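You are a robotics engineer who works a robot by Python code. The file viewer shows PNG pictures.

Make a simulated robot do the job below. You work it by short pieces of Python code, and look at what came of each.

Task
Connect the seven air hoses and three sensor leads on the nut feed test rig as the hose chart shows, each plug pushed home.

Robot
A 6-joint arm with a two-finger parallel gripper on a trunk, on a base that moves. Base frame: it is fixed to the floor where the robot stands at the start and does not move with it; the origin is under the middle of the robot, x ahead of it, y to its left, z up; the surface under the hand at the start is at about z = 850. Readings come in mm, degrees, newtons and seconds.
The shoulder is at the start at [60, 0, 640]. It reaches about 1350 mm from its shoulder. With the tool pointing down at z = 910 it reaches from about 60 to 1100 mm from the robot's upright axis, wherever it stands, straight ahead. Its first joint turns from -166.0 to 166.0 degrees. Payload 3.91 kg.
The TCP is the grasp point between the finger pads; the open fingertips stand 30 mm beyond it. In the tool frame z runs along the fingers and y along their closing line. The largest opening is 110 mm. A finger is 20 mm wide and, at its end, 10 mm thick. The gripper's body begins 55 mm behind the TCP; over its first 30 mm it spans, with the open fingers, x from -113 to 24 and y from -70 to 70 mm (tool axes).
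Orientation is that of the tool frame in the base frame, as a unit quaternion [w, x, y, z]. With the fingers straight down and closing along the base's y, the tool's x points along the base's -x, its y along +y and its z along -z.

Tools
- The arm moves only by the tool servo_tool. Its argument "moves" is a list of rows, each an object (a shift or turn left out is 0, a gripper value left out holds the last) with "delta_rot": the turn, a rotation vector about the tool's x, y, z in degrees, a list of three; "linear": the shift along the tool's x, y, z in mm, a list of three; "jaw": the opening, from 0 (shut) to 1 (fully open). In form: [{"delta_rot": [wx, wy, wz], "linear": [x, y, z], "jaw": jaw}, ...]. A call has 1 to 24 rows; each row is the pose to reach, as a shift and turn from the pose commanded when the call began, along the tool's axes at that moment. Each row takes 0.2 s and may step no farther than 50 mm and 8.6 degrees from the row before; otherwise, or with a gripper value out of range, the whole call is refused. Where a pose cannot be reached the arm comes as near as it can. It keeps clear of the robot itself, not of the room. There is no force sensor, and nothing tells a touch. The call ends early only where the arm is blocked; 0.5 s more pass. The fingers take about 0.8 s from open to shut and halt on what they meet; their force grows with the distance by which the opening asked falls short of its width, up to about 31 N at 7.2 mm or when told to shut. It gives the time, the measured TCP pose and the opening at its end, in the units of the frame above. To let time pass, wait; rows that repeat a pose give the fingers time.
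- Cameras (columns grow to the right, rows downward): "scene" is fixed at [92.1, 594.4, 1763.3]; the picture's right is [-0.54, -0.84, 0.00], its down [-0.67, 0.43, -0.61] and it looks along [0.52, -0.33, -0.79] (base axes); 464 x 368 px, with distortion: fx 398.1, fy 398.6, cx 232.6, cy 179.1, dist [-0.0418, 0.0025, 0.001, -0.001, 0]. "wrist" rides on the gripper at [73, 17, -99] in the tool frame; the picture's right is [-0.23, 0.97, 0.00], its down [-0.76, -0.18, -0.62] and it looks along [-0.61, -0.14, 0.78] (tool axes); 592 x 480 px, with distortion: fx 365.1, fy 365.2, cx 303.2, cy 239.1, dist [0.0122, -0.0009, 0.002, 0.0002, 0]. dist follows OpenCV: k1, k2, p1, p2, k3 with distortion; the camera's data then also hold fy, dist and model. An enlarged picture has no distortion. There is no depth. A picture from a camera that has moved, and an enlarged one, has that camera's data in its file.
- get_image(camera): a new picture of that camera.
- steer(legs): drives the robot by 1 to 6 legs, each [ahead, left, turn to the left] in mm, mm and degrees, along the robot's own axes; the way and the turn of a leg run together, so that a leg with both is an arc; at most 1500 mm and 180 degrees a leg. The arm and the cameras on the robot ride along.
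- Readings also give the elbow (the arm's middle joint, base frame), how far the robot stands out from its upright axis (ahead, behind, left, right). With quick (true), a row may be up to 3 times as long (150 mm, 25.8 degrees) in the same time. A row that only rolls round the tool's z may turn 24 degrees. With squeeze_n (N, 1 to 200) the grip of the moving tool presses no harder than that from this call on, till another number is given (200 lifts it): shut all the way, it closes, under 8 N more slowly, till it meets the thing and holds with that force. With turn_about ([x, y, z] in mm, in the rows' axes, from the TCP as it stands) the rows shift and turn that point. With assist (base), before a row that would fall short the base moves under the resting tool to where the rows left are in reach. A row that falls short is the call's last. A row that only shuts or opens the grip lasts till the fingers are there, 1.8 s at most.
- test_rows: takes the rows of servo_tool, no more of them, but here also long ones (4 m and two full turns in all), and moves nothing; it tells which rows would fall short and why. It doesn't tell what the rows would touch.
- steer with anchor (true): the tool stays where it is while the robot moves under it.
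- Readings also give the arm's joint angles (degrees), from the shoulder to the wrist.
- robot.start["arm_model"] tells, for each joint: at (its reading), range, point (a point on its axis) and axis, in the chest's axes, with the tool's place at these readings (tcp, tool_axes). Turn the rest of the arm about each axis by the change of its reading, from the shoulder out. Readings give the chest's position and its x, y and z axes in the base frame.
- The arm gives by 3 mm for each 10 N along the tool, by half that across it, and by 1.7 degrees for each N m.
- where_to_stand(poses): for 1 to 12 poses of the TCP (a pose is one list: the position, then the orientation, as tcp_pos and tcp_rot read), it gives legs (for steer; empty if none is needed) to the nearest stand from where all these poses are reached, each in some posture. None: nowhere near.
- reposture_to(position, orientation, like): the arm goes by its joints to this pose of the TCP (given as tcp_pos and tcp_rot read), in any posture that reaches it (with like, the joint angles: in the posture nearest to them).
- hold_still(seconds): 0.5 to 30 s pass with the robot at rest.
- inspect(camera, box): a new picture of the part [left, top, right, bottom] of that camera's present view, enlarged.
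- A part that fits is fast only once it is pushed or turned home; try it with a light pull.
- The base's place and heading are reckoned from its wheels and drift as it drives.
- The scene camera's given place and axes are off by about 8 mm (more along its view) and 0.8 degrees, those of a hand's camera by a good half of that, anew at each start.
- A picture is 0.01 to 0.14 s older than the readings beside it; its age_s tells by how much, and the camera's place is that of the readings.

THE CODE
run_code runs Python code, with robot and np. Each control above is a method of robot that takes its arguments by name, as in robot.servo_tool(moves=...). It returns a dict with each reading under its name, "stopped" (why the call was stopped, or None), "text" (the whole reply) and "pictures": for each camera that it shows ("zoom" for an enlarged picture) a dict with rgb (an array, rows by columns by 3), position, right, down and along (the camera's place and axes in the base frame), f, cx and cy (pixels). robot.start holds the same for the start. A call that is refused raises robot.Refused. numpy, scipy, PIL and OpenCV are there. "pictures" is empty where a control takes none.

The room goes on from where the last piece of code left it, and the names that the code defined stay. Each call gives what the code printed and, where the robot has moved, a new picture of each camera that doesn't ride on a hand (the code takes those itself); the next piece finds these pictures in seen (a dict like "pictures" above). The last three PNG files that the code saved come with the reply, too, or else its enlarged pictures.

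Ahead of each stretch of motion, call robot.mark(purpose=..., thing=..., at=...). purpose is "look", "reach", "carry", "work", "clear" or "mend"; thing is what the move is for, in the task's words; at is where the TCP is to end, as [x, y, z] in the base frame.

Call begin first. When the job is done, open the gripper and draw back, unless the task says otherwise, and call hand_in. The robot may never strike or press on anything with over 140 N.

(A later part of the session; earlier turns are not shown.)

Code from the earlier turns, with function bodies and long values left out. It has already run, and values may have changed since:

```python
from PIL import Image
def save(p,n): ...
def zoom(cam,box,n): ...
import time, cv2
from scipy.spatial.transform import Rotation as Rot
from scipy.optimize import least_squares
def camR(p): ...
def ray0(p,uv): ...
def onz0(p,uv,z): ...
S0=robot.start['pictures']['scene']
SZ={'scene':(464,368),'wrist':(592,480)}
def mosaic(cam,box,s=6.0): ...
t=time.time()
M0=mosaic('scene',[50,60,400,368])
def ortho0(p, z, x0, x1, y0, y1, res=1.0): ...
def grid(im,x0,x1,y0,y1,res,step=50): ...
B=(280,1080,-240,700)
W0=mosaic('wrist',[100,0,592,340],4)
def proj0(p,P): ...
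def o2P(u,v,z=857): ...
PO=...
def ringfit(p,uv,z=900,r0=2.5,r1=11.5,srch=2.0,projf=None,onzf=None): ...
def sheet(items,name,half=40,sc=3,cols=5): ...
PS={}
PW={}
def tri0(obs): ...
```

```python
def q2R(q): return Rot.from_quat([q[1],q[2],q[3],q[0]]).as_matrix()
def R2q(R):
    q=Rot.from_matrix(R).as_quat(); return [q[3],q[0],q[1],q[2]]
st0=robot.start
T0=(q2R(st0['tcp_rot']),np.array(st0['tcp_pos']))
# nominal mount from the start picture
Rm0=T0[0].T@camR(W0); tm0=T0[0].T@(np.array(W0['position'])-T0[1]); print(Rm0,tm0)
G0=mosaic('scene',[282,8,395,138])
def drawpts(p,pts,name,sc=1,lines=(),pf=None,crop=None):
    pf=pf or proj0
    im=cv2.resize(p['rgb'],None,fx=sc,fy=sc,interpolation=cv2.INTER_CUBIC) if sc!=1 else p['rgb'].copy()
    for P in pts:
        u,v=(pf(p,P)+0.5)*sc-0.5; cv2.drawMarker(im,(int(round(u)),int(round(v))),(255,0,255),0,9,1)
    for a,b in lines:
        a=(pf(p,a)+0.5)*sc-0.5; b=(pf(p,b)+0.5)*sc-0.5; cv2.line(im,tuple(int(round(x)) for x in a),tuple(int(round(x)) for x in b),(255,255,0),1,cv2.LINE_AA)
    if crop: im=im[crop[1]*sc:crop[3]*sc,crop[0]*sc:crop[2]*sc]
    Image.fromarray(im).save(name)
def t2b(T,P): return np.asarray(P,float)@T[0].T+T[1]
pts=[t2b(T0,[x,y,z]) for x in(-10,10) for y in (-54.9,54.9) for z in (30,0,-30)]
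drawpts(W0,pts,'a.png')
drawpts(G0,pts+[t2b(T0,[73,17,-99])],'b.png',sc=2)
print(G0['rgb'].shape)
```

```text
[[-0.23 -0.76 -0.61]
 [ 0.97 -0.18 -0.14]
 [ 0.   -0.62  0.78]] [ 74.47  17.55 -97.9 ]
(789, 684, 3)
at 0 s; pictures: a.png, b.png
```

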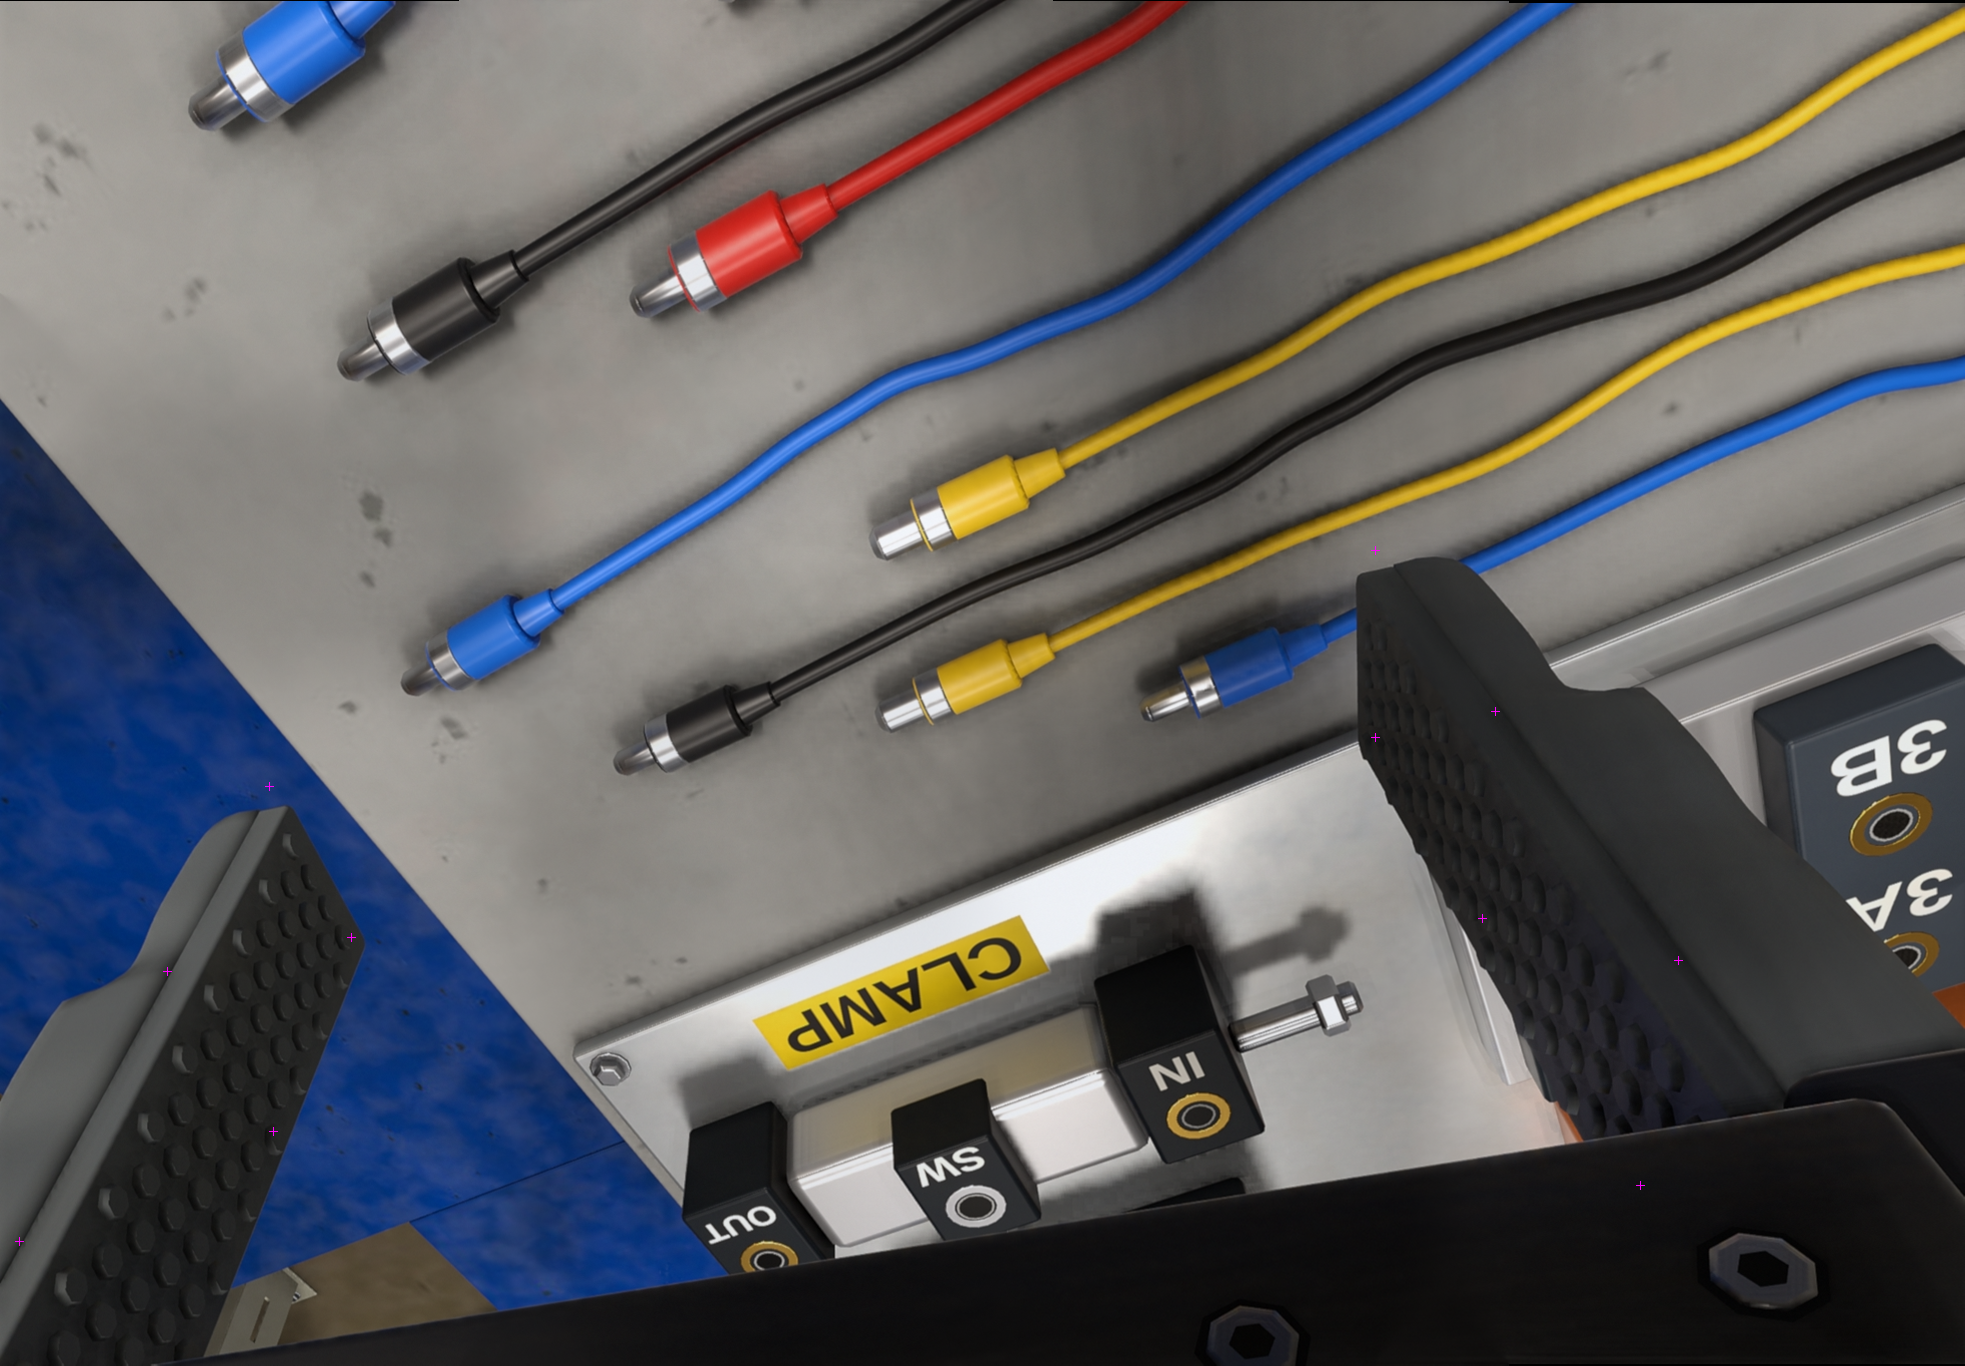

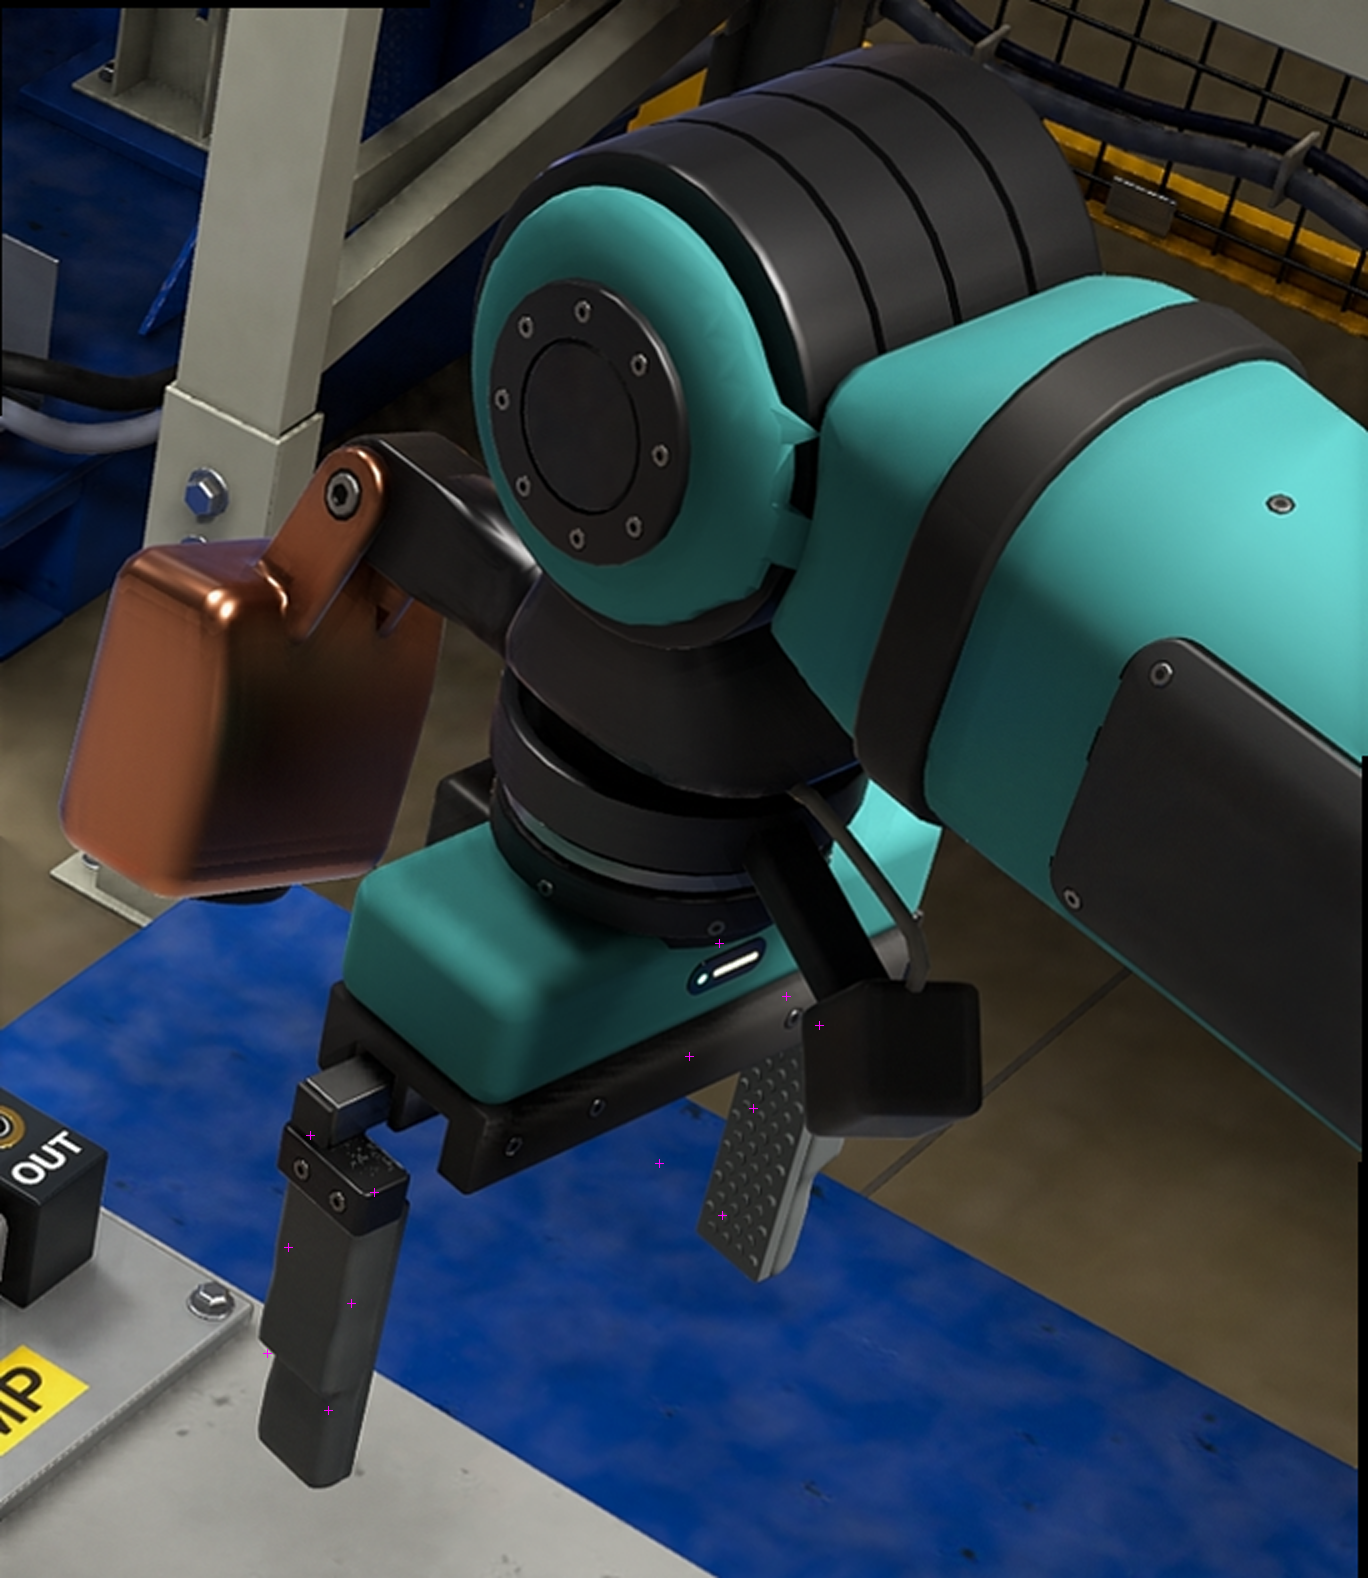

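```python
Bx=(520,860,-170,260)
a=ortho0(M0,850,*Bx,0.5); b=ortho0(W0,850,*Bx,0.5)
Image.fromarray(np.hstack([a,b])).save('a.png'); print(a.shape)
```

```text
(680, 860, 3)
at 0 s; pictures: a.png
```

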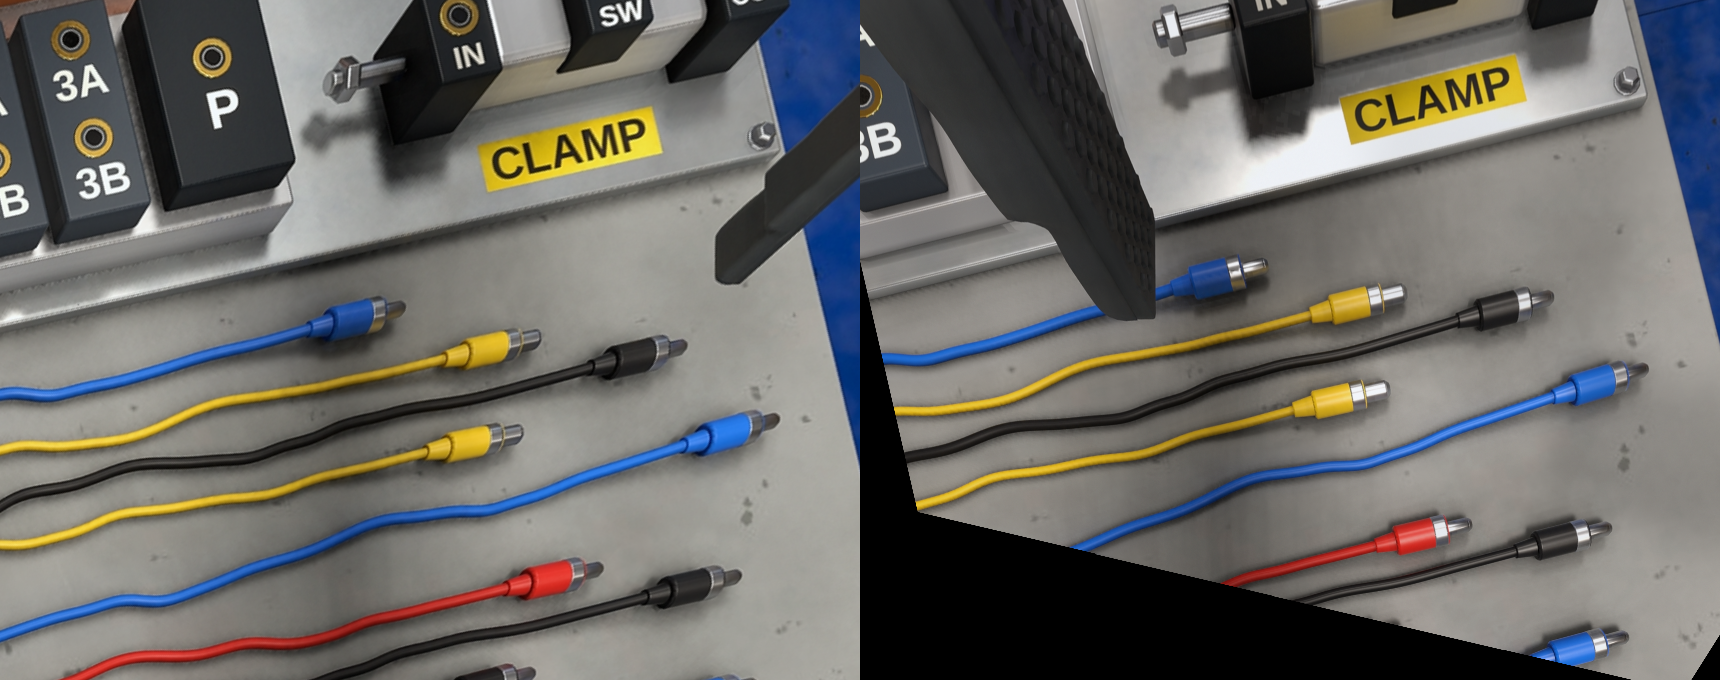

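```python
CAL={'s':np.zeros(6),'w':np.zeros(6)}
VIEWS={}   # wrist views: name -> picture
def cpose(p,cal=None,dv=None):
    cal=cal or CAL
    if '_R' not in p: p['_R']=camR(p); p['_t']=np.array(p['position'],float)
    c=cal['s'] if p['cam']=='scene' else cal['w']
    R=p['_R']@Rot.from_rotvec(np.radians(c[:3])).as_matrix(); t=p['_t']+p['_R']@c[3:]
    if dv is None: dv=p.get('dv')
    if dv is not None:
        R=Rot.from_rotvec(np.radians(dv[:3])).as_matrix()@R; t=t+dv[3:]
    return R,t
def pj(p,P,Rt=None):
    R,t=Rt or cpose(p); c=(np.asarray(P,float)-t)@R
    return np.stack([c[...,0]/c[...,2]*p['f']+p['cx'],c[...,1]/c[...,2]*p['f']+p['cy']],-1)
def ray(p,uv):
    R,t=cpose(p); d=R@ray0(p,uv); return t,d/np.linalg.norm(d)
def onz(p,uv,z):
    t,d=ray(p,uv); return t+d*(z-t[2])/d[2]
def patch(p,P,half,res):
    g=np.arange(-half,half+1e-6,res); X,Y=np.meshgrid(g,g,indexing='ij')
    q=pj(p,np.stack([P[0]-X,P[1]-Y,P[2]+0*X],-1))
    return cv2.remap(p['rgb'],q[...,0].astype(np.float32),q[...,1].astype(np.float32),cv2.INTER_LINEAR)
def hp(im,res):
    g=im.astype(np.float32).mean(2); return cv2.GaussianBlur(g,(0,0),0.4/res)-cv2.GaussianBlur(g,(0,0),4/res)
def match(ref,Pref,view,Pguess,half=10,srch=5,res=0.25):
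    a=hp(patch(ref,Pref,half+6,res),res); m=int(6/res); a=a[m:-m,m:-m]
    b=hp(patch(view,Pguess,half+srch+6,res),res)[m:-m,m:-m]
    c=cv2.matchTemplate(b,a,cv2.TM_CCOEFF_NORMED); i,j=np.unravel_index(c.argmax(),c.shape)
    di=dj=0
    if 0<i<c.shape[0]-1 and 0<j<c.shape[1]-1:
        di=0.5*(c[i-1,j]-c[i+1,j])/(c[i-1,j]-2*c[i,j]+c[i+1,j]); dj=0.5*(c[i,j-1]-c[i,j+1])/(c[i,j-1]-2*c[i,j]+c[i,j+1])
    else: return pj(view,Pguess),0.
    P=Pguess-np.array([(i+di)*res-srch,(j+dj)*res-srch,0]); return pj(view,P),float(c.max())
OBS=[]  # (point name, picture, uv, sigma px)
PT={}; GRP={}
def bx(u,v,z=850): return np.array([860-0.5*v,260-0.5*u,z])
VIEWS['W0']=W0
prs={'s1':((748,510),(1625-860,457)),'s2':((706,391),(1579-860,341)),'s3':((700,208),(1577-860,155)),'s4':((818,634),(1700-860,580)),'s5':((757,386),(1632-860,335)),'s6':((570,238),(1440-860,190))}
for k,(a,b) in prs.items():
    Pa=bx(*a); uv,c=match(M0,Pa,W0,bx(*b),half=9,srch=5); print(k,c,uv)
    if c>0.6: OBS+= [(k,M0,pj(M0,Pa),0.7),(k,W0,uv,1.0)]; PT[k]=Pa; GRP[k]='table'
for k,(a,b) in {'cl1':((510,165),(1372-860,117)),'cl2':((632,135),(1497-860,87))}.items():
    Pa=onz(M0,pj(M0,bx(*a)),856); Pb=onz(W0,pj(W0,bx(*b)),856); uv,c=match(M0,Pa,W0,Pb,half=10,srch=5); print(k,c,uv)
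    OBS+= [(k,M0,pj(M0,Pa),0.5),(k,W0,uv,0.7)]; PT[k]=Pa; GRP[k]='plate'
for k in ('CIN','CSW','3B','COUT'):
    OBS+= [(k,M0,PS[k],0.3),(k,W0,PW[k],0.5)]; PT[k]=tri0([(M0,PS[k]),(W0,PW[k])])[0]
# tool-fixed points: (tool coords, tool pose, picture, uv, sigma)
TOBS=[([10,-54.9,30],T0,W0,(288,807),6),([-10,-54.9,30],T0,W0,(364,945),6),([10,54.9,30],T0,W0,(1358,575),6),([-10,54.9,30],T0,W0,(1359,757),6),
      ([-10,-54.9,30],T0,G0,(348,615.2),2),([10,-54.9,30],T0,G0,(379.3,640.2),2)]
ZG={'table':850.,'plate':856.}
def BA(sv=(0.03,0.2),verbose=True):
    names=[k for k in PT if sum(o[0]==k for o in OBS)>=(1 if k in GRP else 2)]; vs=list(VIEWS); gs=list(ZG)
    x0=np.concatenate([CAL['s'],CAL['w'],[ZG[g] for g in gs]]+[VIEWS[v].get('dv',np.zeros(6)) for v in vs]+[PT[k] for k in names])
    o1=12+len(gs); o2=o1+6*len(vs); idx={k:i for i,k in enumerate(names)}; vid={id(VIEWS[v]):i for i,v in enumerate(vs)}
    obs=[o for o in OBS if o[0] in idx]
    pics={}
    for j,o in enumerate(obs): pics.setdefault(id(o[1]),(o[1],[]))[1].append(j)
    UV=np.array([o[2] for o in obs]); SG=np.array([o[3] for o in obs]); PI=np.array([idx[o[0]] for o in obs])
    def f(x):
        cal={'s':x[:6],'w':x[6:12]}; dv=x[o1:o2].reshape(-1,6); P=x[o2:].reshape(-1,3)
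        r=np.zeros((len(obs),2))
        for key,(p,js) in pics.items():
            r[js]=(pj(p,P[PI[js]],cpose(p,cal,dv[vid[key]] if key in vid else None))-UV[js])/SG[js,None]
        rt=[(pj(p,t2b(T,Q),cpose(p,cal,np.zeros(6)))-uv)/s for Q,T,p,uv,s in TOBS]
        pr=[x[:3]/0.8,x[3:6]/8,x[6:9]/0.5,x[9:12]/4,[(x[12]-850)/3],(dv[:,:3]/sv[0]).ravel(),(dv[:,3:]/sv[1]).ravel(),[(P[idx[k],2]-x[12+gs.index(GRP[k])])/0.03 for k in names if k in GRP]]
        return np.concatenate([r.ravel(),np.ravel(rt)]+[np.ravel(a) for a in pr])
    s=least_squares(f,x0,loss='soft_l1',f_scale=2.0); x=s.x
    CAL['s']=x[:6]; CAL['w']=x[6:12]
    for i,g in enumerate(gs): ZG[g]=x[12+i]
    for i,v in enumerate(vs): VIEWS[v]['dv']=x[o1+6*i:o1+6*i+6]
    for k in names: PT[k]=x[o2+3*idx[k]:o2+3*idx[k]+3]
    r=f(x); cov=np.linalg.pinv(s.jac.T@s.jac); sd=np.sqrt(np.diag(cov))
    if verbose:
        print('scene',CAL['s'],'sd',sd[:6]); print('wrist',CAL['w'],'sd',sd[6:12]); print(ZG,sd[12:o1])
        for v in vs: print(v,VIEWS[v]['dv'])
        e=np.linalg.norm(r[:2*len(obs)].reshape(-1,2),axis=1); print('rms',np.sqrt((e**2).mean()),[(obs[j][0],obs[j][1]['cam'],round(e[j],1)) for j in np.argsort(-e)[:6]])
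        print('tool',r[2*len(obs):2*len(obs)+2*len(TOBS)])
    return {k:sd[o2+3*idx[k]:o2+3*idx[k]+3] for k in names}
sd=BA()
for k in ('CIN','CSW','3B','COUT'): print(k,PT[k],sd[k])
```

```text
s1 0.9969700574874878 [374.98 521.69]
s2 0.8017585873603821 [540.6  710.74]
s3 0.8535208702087402 [654.88 966.17]
s4 0.8618384003639221 [116.16 300.16]
s5 0.9930920600891113 [455.42 739.34]
s6 0.9580551385879517 [849.99 887.1 ]
cl1 0.9420525431632996 [989.1  956.23]
cl2 0.9704675674438477 [ 804.9  1030.96]
scene [ 0.66 -0.46 -0.79  4.24  0.21  6.01] sd [0.27 0.28 0.25 5.44 5.01 6.16]
wrist [ 0.02 -0.16  0.14  0.21 -1.12 -4.9 ] sd [0.3  0.29 0.25 0.96 0.91 0.8 ]
{'table': np.float64(848.090623951075), 'plate': np.float64(856.058882681672)} [2.34 2.44]
W0 [-0.   -0.   -0.   -0.   -0.01  0.03]
rms 0.38949537720366745 [('s6', 'scene', np.float64(1.4)), ('s6', 'wrist', np.float64(1.0)), ('s4', 'scene', np.float64(0.4)), ('cl2', 'scene', np.float64(0.4)), ('cl2', 'wrist', np.float64(0.3)), ('s4', 'wrist', np.float64(0.2))]
tool [ 0.03 -0.5   0.56  0.67 -0.18  0.01 -0.08 -0.49  0.17 -0.63  0.17  0.2 ]
CIN [835.47  54.84 896.23] [2.63 1.47 2.24]
CSW [852.71 -14.22 901.99] [2.74 1.55 2.21]
3B [772.77 229.42 896.31] [2.52 1.84 2.46]
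COUT [869.66 -83.28 896.07] [2.99 1.85 2.34]
at 0 s; pictures: none, as the robot has not moved
```

```python
zt=ZG['table']
for k in PS:
    if k not in PT: PT[k]=onz(M0,PS[k],902 if 'SW' in k else 896.2)
v=PT['GOUT']-PT['GIN']+PT['LOUT']-PT['LIN']+PT['CIN']-PT['COUT']+PT['1A']-PT['3A']
TH=np.degrees(np.arctan2(-v[0],v[1])); print('rig angle',TH)
Rr=Rot.from_euler('z',TH,degrees=True).as_matrix()
def rig(P): return np.asarray(P,float)@Rr
def base(P): return np.asarray(P,float)@Rr.T
for k in PS: print(k,PT[k],rig(PT[k]))
def ortho(p,z,d0,d1,l0,l1,res=0.8,g=True,step=50):
    xs=np.arange(d1,d0,-res); ys=np.arange(l1,l0,-res)
    X,Y=np.meshgrid(xs,ys,indexing='ij'); P=base(np.stack([X,Y,np.full_like(X,z)],-1))
    q=pj(p,P); R,t=cpose(p); q[((P-t)@R)[...,2]<1]=-10
    src=p['rgb']
    k=p['f']*res/np.linalg.norm(P.mean((0,1))-t)
    if k>1.5: src=cv2.GaussianBlur(src,(0,0),0.35*k)
    im=cv2.remap(src,q[...,0].astype(np.float32),q[...,1].astype(np.float32),cv2.INTER_LINEAR)
    return grid(im,d0,d1,l0,l1,res,step) if g else im
Image.fromarray(ortho(M0,zt+9,400,1100,-350,520,0.7)).save('a.png')
# hand outline: copper part points, by assuming y
def ony(p,uv,T,y):
    t,d=ray(p,uv); t=(t-T[1])@T[0]; d=d@T[0]; return t+d*(y-t[1])/d[1]
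for nm,uv in {'cop_bot_out':(62,825),'cop_bot_in':(170,895),'cop_top_in':(222,600),'cop_top_out':(118,575),'hinge':(343,494)}.items():
    print(nm,[ony(G0,np.array(uv)/2,T0,y) for y in (15,25,35)])
for nm,uv in {'cop_bot_in_far':(378,872),'cop_top_in_far':(445,620),'lens':(250,903)}.items():
    print(nm,[ony(G0,np.array(uv)/2,T0,y) for y in (0,-25,-35)])
for nm,uv in {'cam1':(806,1015),'cam2':(975,985),'cam3':(980,1110),'cam4':(900,1137),'cam5':(810,1130)}.items():
    print(nm,[ony(G0,np.array(uv)/2,T0,y) for y in (5,17,30)])
for nm,uv in {'j5':(582,425),'rail':(467,1192),'rail2':(320,1062)}.items():
    print(nm,[ony(G0,np.array(uv)/2,T0,y) for y in (45,55,65)])
```

```text
rig angle 13.839220038488657
GOUT [803.49 604.59 896.2 ] [924.78 394.85 896.2 ]
GSW [820.72 535.48 902.  ] [924.98 323.62 902.  ]
GIN [837.52 466.3  896.2 ] [924.75 252.43 896.2 ]
LOUT [706.11 580.42 896.2 ] [824.45 394.67 896.2 ]
LSW [723.27 511.36 902.  ] [824.59 323.51 902.  ]
LIN [740.22 442.26 896.2 ] [824.52 252.36 896.2 ]
X1 [884.51 334.38 896.2 ] [938.82 113.1  896.2 ]
X2 [898.91 275.98 896.2 ] [938.83  52.95 896.2 ]
X3 [913.22 217.53 896.2 ] [938.74  -7.22 896.2 ]
1A [795.85 338.27 896.2 ] [853.66 138.09 896.2 ]
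2A [807.68 289.62 896.2 ] [853.52  88.02 896.2 ]
3A [819.63 240.93 896.2 ] [853.46  37.89 896.2 ]
1B [749.14 326.78 896.2 ] [805.56 138.1  896.2 ]
2B [760.94 278.01 896.2 ] [805.35  87.92 896.2 ]
3B [772.77 229.42 896.31] [805.21  37.91 896.31]
P [812.6  173.06 896.2 ] [830.41 -26.33 896.2 ]
AIR [953.48  50.22 896.2 ] [ 937.81 -179.31  896.2 ]
CIN [835.47  54.84 896.23] [ 824.33 -146.6   896.23]
CSW [852.71 -14.22 901.99] [ 824.55 -217.77  901.99]
COUT [869.66 -83.28 896.07] [ 824.49 -288.89  896.07]
cop_bot_out [array([-153.44,   15.  ,  -11.87]), array([-142.12,   25.  ,  -23.05]), array([-130.8 ,   35.  ,  -34.22])]
cop_bot_in [array([-115.68,   15.  ,  -17.67]), array([-105.02,   25.  ,  -28.75]), array([-94.36,  35.  , -39.82])]
cop_top_in [array([-114.02,   15.  ,  -92.4 ]), array([-103.38,   25.  , -102.18]), array([ -92.75,   35.  , -111.96])]
cop_top_out [array([-146.34,   15.  ,  -79.66]), array([-135.15,   25.  ,  -89.66]), array([-123.95,   35.  ,  -99.66])]
hinge [array([ -85.15,   15.  , -132.91]), array([ -75.01,   25.  , -141.99]), array([ -64.88,   35.  , -151.07])]
cop_bot_in_far [array([-70.93,   0.  , -46.82]), array([-95.03, -25.  , -21.06]), array([-104.67,  -35.  ,  -10.76])]
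cop_top_in_far [array([ -66.45,    0.  , -110.12]), array([-90.35, -25.  , -87.04]), array([-99.91, -35.  , -77.8 ])]
lens [array([-106.46,    0.  ,  -15.51]), array([-132.05,  -25.  ,   11.57]), array([-142.29,  -35.  ,   22.4 ])]
cam1 [array([ 48.07,   5.  , -93.85]), array([  57.3 ,   17.  , -105.36]), array([  67.3 ,   30.  , -117.82])]
cam2 [array([  81.58,    5.  , -123.67]), array([  90.13,   17.  , -134.57]), array([  99.39,   30.  , -146.38])]
cam3 [array([  90.94,    5.  , -101.99]), array([  99.29,   17.  , -113.33]), array([ 108.35,   30.  , -125.62])]
cam4 [array([ 76.32,   5.  , -85.12]), array([ 84.98,  17.  , -96.8 ]), array([  94.36,   30.  , -109.46])]
cam5 [array([ 56.49,   5.  , -72.42]), array([ 65.55,  17.  , -84.36]), array([ 75.37,  30.  , -97.3 ])]
j5 [array([  -1.14,   45.  , -203.29]), array([   8.02,   55.  , -211.59]), array([  17.17,   65.  , -219.88])]
rail [array([ 12.58,  45.  , -42.95]), array([ 21.48,  55.  , -54.17]), array([ 30.39,  65.  , -65.39])]
rail2 [array([-33.04,  45.  , -43.1 ]), array([-23.3 ,  55.  , -54.32]), array([-13.56,  65.  , -65.54])]
at 0 s; pictures: a.png
```

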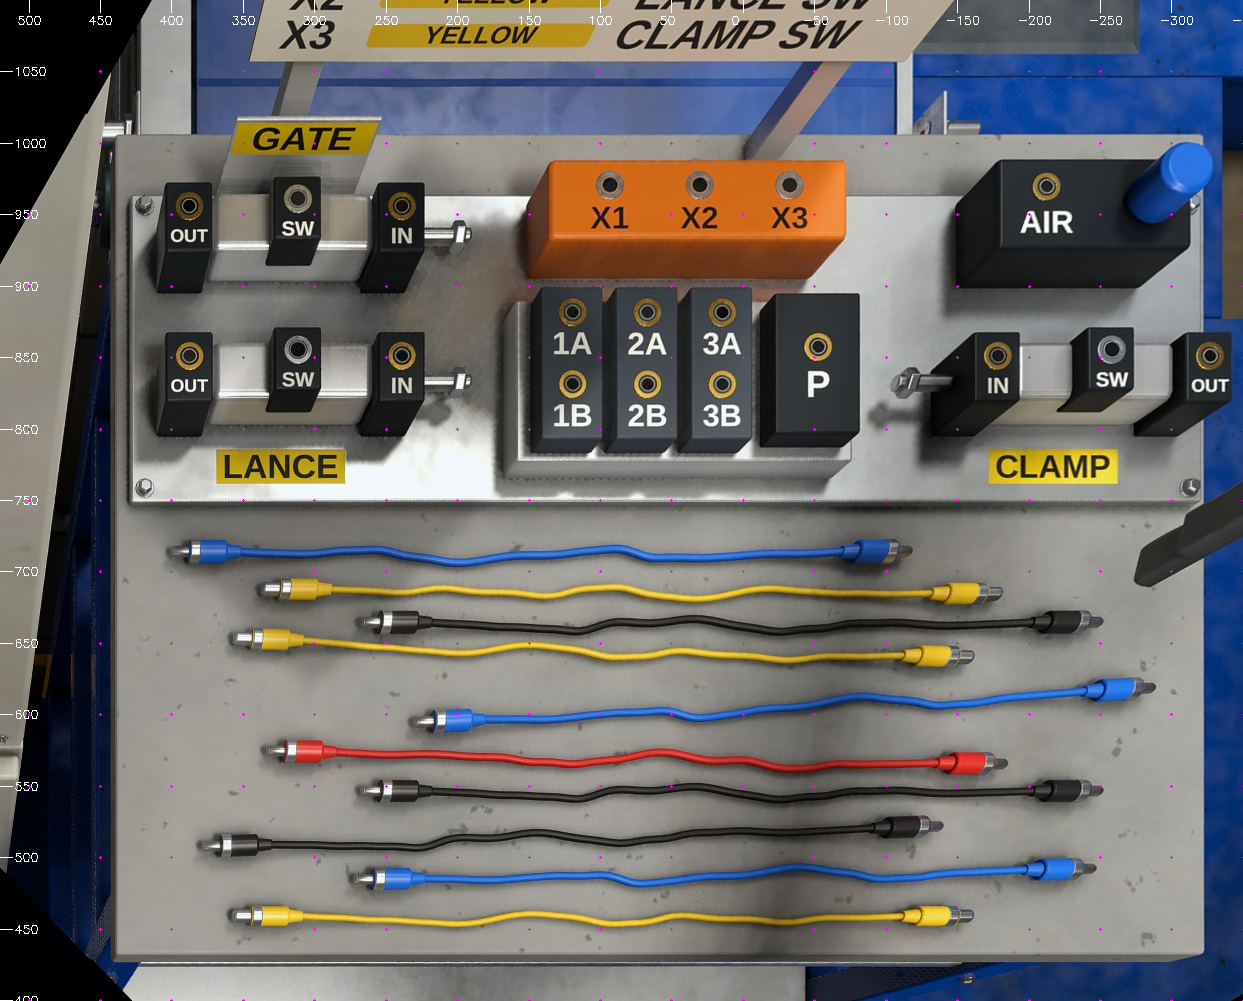

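```python
zt=ZG['table']
ims=[]
for p,(d,l) in ((W0,(685,-152)),(W0,(566,-156)),(M0,(685,-152)),(M0,(575,308))):
    im=ortho(p,zt+8.5,d-16,d+16,l-40,l+40,0.08,g=False)
    for i in range(0,1000,int(1/0.08*2)):
        cv2.line(im,(i,0),(i,16 if i%125==0 else 7),(255,255,255),1)
    ims.append(im)
Image.fromarray(np.vstack([np.hstack(ims[:2]),np.hstack(ims[2:])])).save('a.png')
```

```text
at 0 s; pictures: a.png
```

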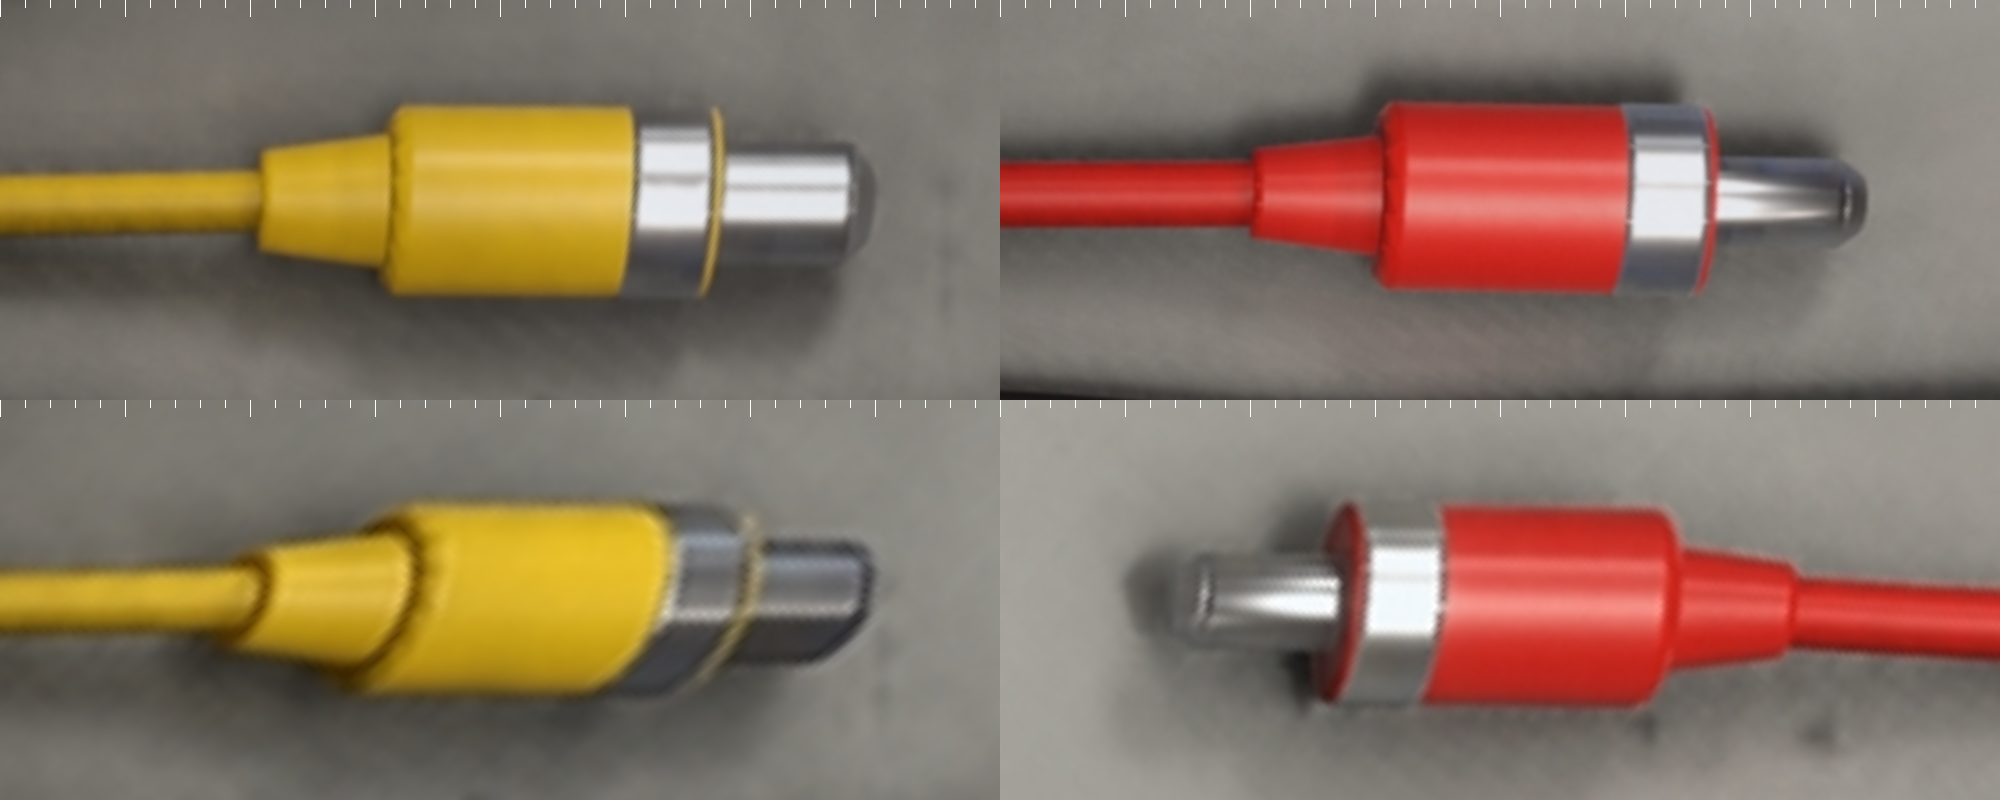

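```python
RB=7.25
def unit(v): v=np.asarray(v,float); return v/np.linalg.norm(v)
def dims(kind): return dict(rb=RB,rp=4.5 if kind=='y' else 3.45,r1=5.1 if kind=='y' else 4.7,r2=3.9 if kind=='y' else 3.4)
def radius_at(t,D):
    return np.where(t>12,0,np.where(t>0,D['rp'],np.where(t>-26,D['rb'],np.where(t>-36,D['r2']+(D['r1']-D['r2'])*(t+36)/10,0))))
def frame(p):
    a=unit(np.cross(p,[0.3,0.5,0.81])); return a,np.cross(p,a)
def edges(S,p,C,D):
    """model edge points: (t, radial vec, tangent, weight)"""
    v=C-S; vp=v-(v@p)*p; dist=np.linalg.norm(vp); e1=vp/dist; e2=np.cross(p,e1); out=[]
    def sil(ts,w):
        for t in ts:
            r=float(radius_at(np.array(t),D)); c=min(r/dist,0.99); s=np.sqrt(1-c*c)
            for sg in (1,-1): out.append((t,r*(c*e1+sg*s*e2),p,w))
    sil(np.linspace(-24,-1,16),1.); sil(np.linspace(2,10,7),.8); sil(np.linspace(-35,-27,6),.7)
    def circ(t,r,angs,w):
        for a in np.radians(angs): out.append((t,r*(np.cos(a)*e1+np.sin(a)*e2),-np.sin(a)*e1+np.cos(a)*e2,w))
    circ(-7,D['rb'],np.linspace(-75,75,15),1.)
    back=(v@p)<-20
    if back:
        circ(-0.3,D['rb']-0.1,np.linspace(-80,80,13),.6); circ(-25.5,D['rb']-0.35,np.linspace(100,260,13),.6); circ(11.3,D['rp']-0.5,np.linspace(-70,70,7),.4)
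    else:
        circ(-0.3,D['rb']-0.1,np.linspace(100,260,13),.5); circ(-25.5,D['rb']-0.35,np.linspace(-80,80,13),.6)
    return out
def visible(X,C,S,p,D,occ=None):
    d=C-X; L=np.linalg.norm(d,axis=1,keepdims=True); d=d/L; ok=np.ones(len(X),bool)
    for s in np.arange(1,45,1.0):
        Q=X+d*s-S; t=Q@p; rr=np.linalg.norm(Q-t[:,None]*p,axis=1); ok&=~(rr<radius_at(t,D)-0.5)
    if occ is not None:
        T,gap=occ
        for s in np.arange(0,220,1.0):
            Q=(X+d*s-T[1])@T[0]; ay=np.abs(Q[:,1]); m=s<L[:,0]-15
            fing=(np.abs(Q[:,0])<10.6)&(Q[:,2]<30.6)&(Q[:,2]>-55)&(ay>gap/2-0.5)&(ay<gap/2+np.where(Q[:,2]>8,10.5,15))
            bod=(np.abs(Q[:,0])<24.5)&(ay<58)&(Q[:,2]<-54)&(Q[:,2]>-260)
            ok&=~((fing|bod)&m)
    return ok
def fitplug(pics,S,p,kind,flat=False,occ=None,prior=None,rng=(2.5,1.5,1.0,0.6,0.5),name=None,half=34):
    D=dims(kind); S=np.array(S,float); p=unit(p); S0,p0=S.copy(),p.copy()
    if flat: S[2]=ZG['table']+RB; p[2]=0; p=unit(p)
    ims=[]
    for pic in pics:
        k=pic['f']/np.linalg.norm(cpose(pic)[1]-S); c=pj(pic,S).astype(int); h=int(k*70); o=np.maximum(c-h,0)
        ims.append((cv2.GaussianBlur(pic['rgb'][o[1]:c[1]+h,o[0]:c[0]+h].astype(np.float32),(0,0),max(0.7,0.12*k)),o,k))
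    for rg in rng:
        data=[]
        for pic,(im,o,k) in zip(pics,ims):
            C=cpose(pic)[1]; E=edges(S,p,C,D); t=np.array([e[0] for e in E]); rv=np.array([e[1] for e in E]); tg=np.array([e[2] for e in E]); w=np.array([e[3] for e in E])
            X=S+t[:,None]*p+rv; ok=visible(X,C,S,p,D,occ); t,rv,tg,w,X=t[ok],rv[ok],tg[ok],w[ok],X[ok]
            if len(X)==0: data.append(None); continue
            q=pj(pic,X); tq=pj(pic,X+tg*0.1)-q; tq/=np.linalg.norm(tq,axis=1,keepdims=True); n=np.stack([-tq[:,1],tq[:,0]],1)
            R_=max(rg*k,1.5); ss=np.linspace(-R_,R_,41); pr=0
            for j in (-0.4,0,0.4):
                Q=q[:,None]+ss[None,:,None]*n[:,None]+j*k*tq[:,None]-o
                pr=pr+cv2.remap(im,Q[...,0].astype(np.float32),Q[...,1].astype(np.float32),cv2.INTER_LINEAR)/3
            g=np.linalg.norm(np.gradient(np.sqrt(pr+10),ss,axis=1),axis=2); g=cv2.GaussianBlur(g.astype(np.float32),(5,1),1.0)
            gi=(g*np.exp(-0.5*(ss/R_)**2)).argmax(1); gm=g[np.arange(len(g)),gi]*max(1,0.2*k)
            w=w*np.clip(gm/0.8,0,1)*((gi>0)&(gi<40))
            data.append((t,rv,q+ss[gi][:,None]*n,n,w,k))
        a,b=(np.cross([0,0,1],p),np.array([0,0,1.])) if flat else frame(p)
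        def f(x):
            if flat: x=x*np.array([1,1,0,1,0])
            S_=S+x[:3]; p_=unit(p+a*x[3]/30+b*x[4]/30); r=[x*1e-3]
            for pic,dd in zip(pics,data):
                if dd is None: continue
                t,rv,q,n,w,k=dd; rv=rv-(rv@p_)[:,None]*p_
                r.append(((pj(pic,S_+t[:,None]*p_+rv)-q)*n).sum(1)/k*w/(0.15 if pic['cam']=='wrist' else 0.3))
            if prior is not None: r.append(prior(S_,p_))
            return np.concatenate(r)
        s=least_squares(f,np.zeros(5),loss='cauchy',f_scale=1.5); x=s.x*(np.array([1,1,0,1,0]) if flat else 1)
        S=S+x[:3]; p=unit(p+a*x[3]/30+b*x[4]/30)
    tiles=[]
    for pic,(im,o,k) in zip(pics,ims):
        c=pj(pic,S-12*p); sc=250/(half*k); A=np.array([[sc,0,250-sc*c[0]],[0,sc,250-sc*c[1]]]); t_=cv2.warpAffine(pic['rgb'],A,(500,500),flags=cv2.INTER_CUBIC)
        C=cpose(pic)[1]; E=edges(S,p,C,D); X=np.array([S+e[0]*p+e[1] for e in E]); X=X[visible(X,C,S,p,D,occ)]
        for u,v in (pj(pic,X)-c)*sc+250: cv2.circle(t_,(int(round(u)),int(round(v))),1,(255,0,255),-1)
        tiles.append(t_)
    tile=np.hstack(tiles)
    if name: Image.fromarray(tile).save(name)
    return S,p,tile
tl=[]
for (d,l,kind) in ((685,-169,'y'),(566,-173,'a'),(664,-240,'a')):
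    for pics in ([M0],[W0],[M0,W0]):
        S,p,t_=fitplug(pics,base([d,l,zt+RB]),base([0,-1,0]),kind,flat=len(pics)==1); print(len(pics),pics[0]['cam'],rig(S),np.degrees(rig(p)))
    tl.append(t_)
Image.fromarray(np.vstack(tl)).save('a.png')
```

```text
1 scene [ 685.55 -167.9   855.34] [ -0.43 -57.29   0.  ]
1 wrist [ 684.4  -168.82  855.34] [ -2.09 -57.26   0.  ]
2 scene [ 686.31 -168.69  852.2 ] [  1.25 -56.91  -6.53]
1 scene [ 566.3  -172.11  855.34] [ -1.07 -57.29   0.  ]
1 wrist [ 566.31 -172.24  855.34] [ -0.86 -57.29   0.  ]
2 scene [ 566.41 -172.09  854.92] [ -0.4  -57.25  -2.28]
1 scene [ 665.55 -238.83  855.34] [  0.03 -57.3    0.  ]
1 wrist [ 665.37 -238.86  855.34] [  0.05 -57.3    0.  ]
2 scene [ 665.4  -239.1   855.38] [ -0.71 -57.27   1.6 ]
at 0 s; pictures: a.png
```

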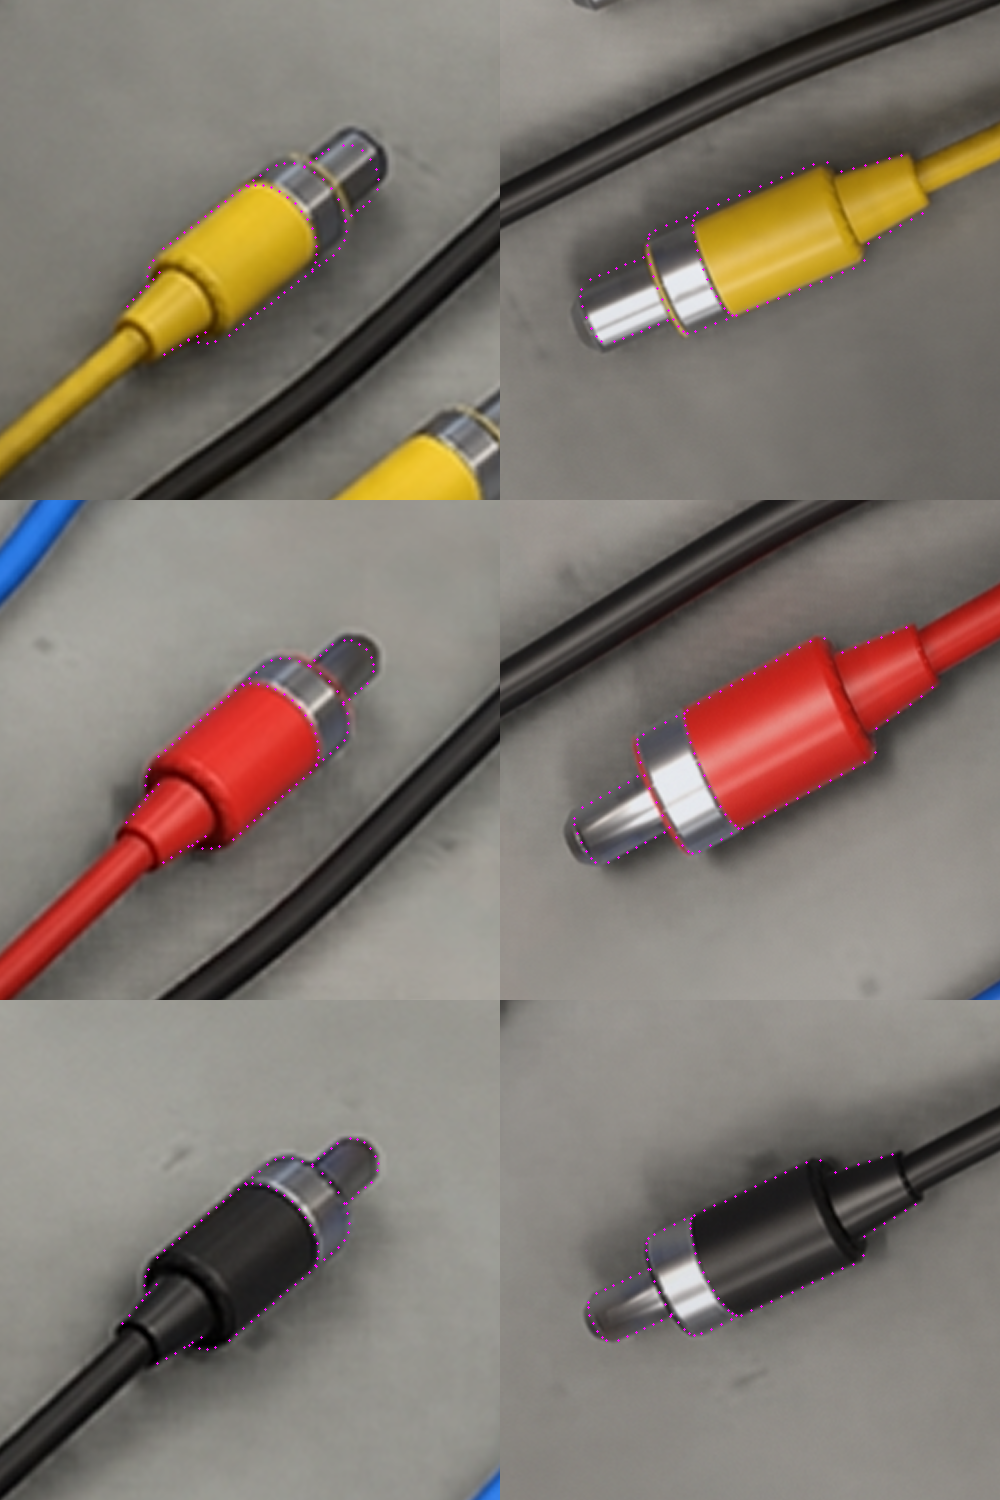

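```python
import inspect as _i
def dims(kind): return dict(rb=6.7,rp=4.2,r1=4.8,r2=3.5) if kind=='y' else dict(rb=7.3,rp=3.5,r1=4.7,r2=3.4)
_fit=fitplug
def fitplug2(pics,S,p,kind,**kw):
    global RB
    RB=dims(kind)['rb']; return _fit(pics,S,p,kind,**kw)
tl=[]
for (d,l,kind) in ((685,-169,'y'),(641,-149,'y')):
    for pics in ([M0],[W0],[M0,W0]):
        S,p,t_=fitplug2(pics,base([d,l,zt+6.7]),base([0,-1,0]),kind,flat=len(pics)==1); print(len(pics),pics[0]['cam'],rig(S),np.degrees(rig(p)))
    tl.append(t_)
Image.fromarray(np.vstack(tl)).save('a.png')
# ---- arm model
AM=robot.start['arm_model']; JI=[0,1,3,4,5,6]
Q0=np.array(AM['at'])[JI]; JP=np.array(AM['point'])[JI]; JA=np.array(AM['axis'])[JI]; JR=np.array(AM['range'])[JI]
CH=(np.array(st0['chest axes']).T,np.array(st0['chest position']))
def fk(q,pts=False):
    R=np.eye(3); t=np.zeros(3); out=[]
    for i in range(6):
        out.append(CH[0]@(R@JP[i]+t)+CH[1])
        Ri=Rot.from_rotvec(unit(JA[i])*np.radians(q[i]-Q0[i])).as_matrix(); t=R@(JP[i]-Ri@JP[i])+t; R=R@Ri
    T=(CH[0]@R@np.array(AM['tool_axes']).T, CH[0]@(R@np.array(AM['tcp'])+t)+CH[1])
    return (T,out) if pts else T
print(fk(Q0))
def ik(T,q):
    def f(q):
        R,t=fk(q); return np.concatenate([t-T[1],200*Rot.from_matrix(R@T[0].T).as_rotvec()])
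    return least_squares(f,q,method='lm',xtol=1e-6).x
def pickR(p,a):
    p=unit(p); up=unit(np.array([0,0,1.])-p[2]*p); s,c=np.sin(np.radians(a)),np.cos(np.radians(a))
    z=s*p-c*up; x=-c*p-s*up; return np.array([x,np.cross(z,x),z]).T
def lean(az):  # az: 0 front, +90 left, -90 right (rig frame)
    return base([-np.cos(np.radians(az)),np.sin(np.radians(az)),0])
def insR(az,pt):
    # pt: plug direction in the tool frame
    e=lean(az); dn=np.array([0,0,-1.]); pt=unit(pt); b=unit(np.array([0,0,-1.])+pt[2]*pt)
    return np.array([dn,e,np.cross(dn,e)]).T@np.array([pt,b,np.cross(pt,b)])
def ptool(a): return np.array([-np.cos(np.radians(a)),0,np.sin(np.radians(a))])
def yawtilt(R):
    # heading of tool y, pitch about it, residual roll
    return Rot.from_matrix(R@np.diag([-1,1,-1.])).as_euler('ZXY',degrees=True)
def fromyt(e): return Rot.from_euler('ZXY',e,degrees=True).as_matrix()@np.diag([-1,1,-1.])
def track(Ts,q):
    out=[]
    for T in Ts: q=ik(T,q); out.append(q)
    return np.array(out)
def lin(Ta,Tb,n,yaw=None):
    ea,eb=yawtilt(Ta[0]),yawtilt(Tb[0])
    for e in (ea,eb): pass
    if yaw is not None: eb[0]=yaw
    return [(fromyt(ea+(eb-ea)*s),Ta[1]+(Tb[1]-Ta[1])*s) for s in np.linspace(0,1,n+1)[1:]]
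Tp=(pickR(base([0,-1,0]),48),base([685,-135,872])); print(yawtilt(Tp[0]))
q=track(lin(T0,Tp,10),Q0)[-1]; print('pick R',q)
for az in (-60,-40,-25,-15):
    Ti=(insR(az,ptool(48)),PT['X1']+[0,0,40]); print(az,yawtilt(Ti[0]),track(lin(Tp,Ti,12),q)[-1])
for ang in (90,60,45,30,10):
    Tp2=(pickR(lean(ang),48),base([690,290,872])); print('pick L',ang,yawtilt(Tp2[0]),track(lin(T0,Tp2,10),Q0)[-1])
```

```text
1 scene [ 685.85 -168.8   854.79] [ -0.49 -57.29   0.  ]
1 wrist [ 685.5  -169.17  854.79] [ -0.94 -57.29   0.  ]
2 scene [ 686.26 -168.75  853.34] [  1.79 -57.    -5.52]
1 scene [ 641.65 -149.    854.79] [ -1.53 -57.28   0.  ]
1 wrist [ 641.38 -149.25  854.79] [ -1.6  -57.27   0.  ]
2 scene [ 641.88 -149.03  853.79] [  0.45 -57.1   -4.67]
(array([[-1.,  0.,  0.],
       [ 0.,  1., -0.],
       [-0., -0., -1.]]), array([ 591.56,   -2.1 , 1102.08]))
[-76.16   0.   -48.  ]
pick R [-16.78   7.29 110.35 -50.56  73.93 112.98]
-60 [-106.16    0.     42.  ] [-14.48  22.41  80.98  41.79  59.74 104.32]
-40 [-126.16   -0.     42.  ] [-16.77  18.9   86.12  34.84  44.89 124.45]
-25 [-141.16    0.     42.  ] [-19.12  17.25  88.47  22.5   36.12 146.59]
-15 [-151.16    0.     42.  ] [-20.88  16.69  89.24   9.86  32.71 165.75]
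pick L 90 [103.84   0.   -48.  ] [ -27.42    9.29  107.82   54.46   62.59 -102.95]
pick L 60 [133.84   0.   -48.  ] [ -27.57   16.4    98.26   45.74   84.83 -118.84]
pick L 45 [148.84   0.   -48.  ] [ -28.77   19.74   93.46   40.17   94.5  -127.07]
pick L 30 [163.84   0.   -48.  ] [ -30.51   22.7    89.04   33.7   103.04 -136.08]
pick L 10 [-176.16    0.    -48.  ] [-33.44  25.8   84.26  23.35 112.16 210.07]
at 0 s; pictures: a.png
```

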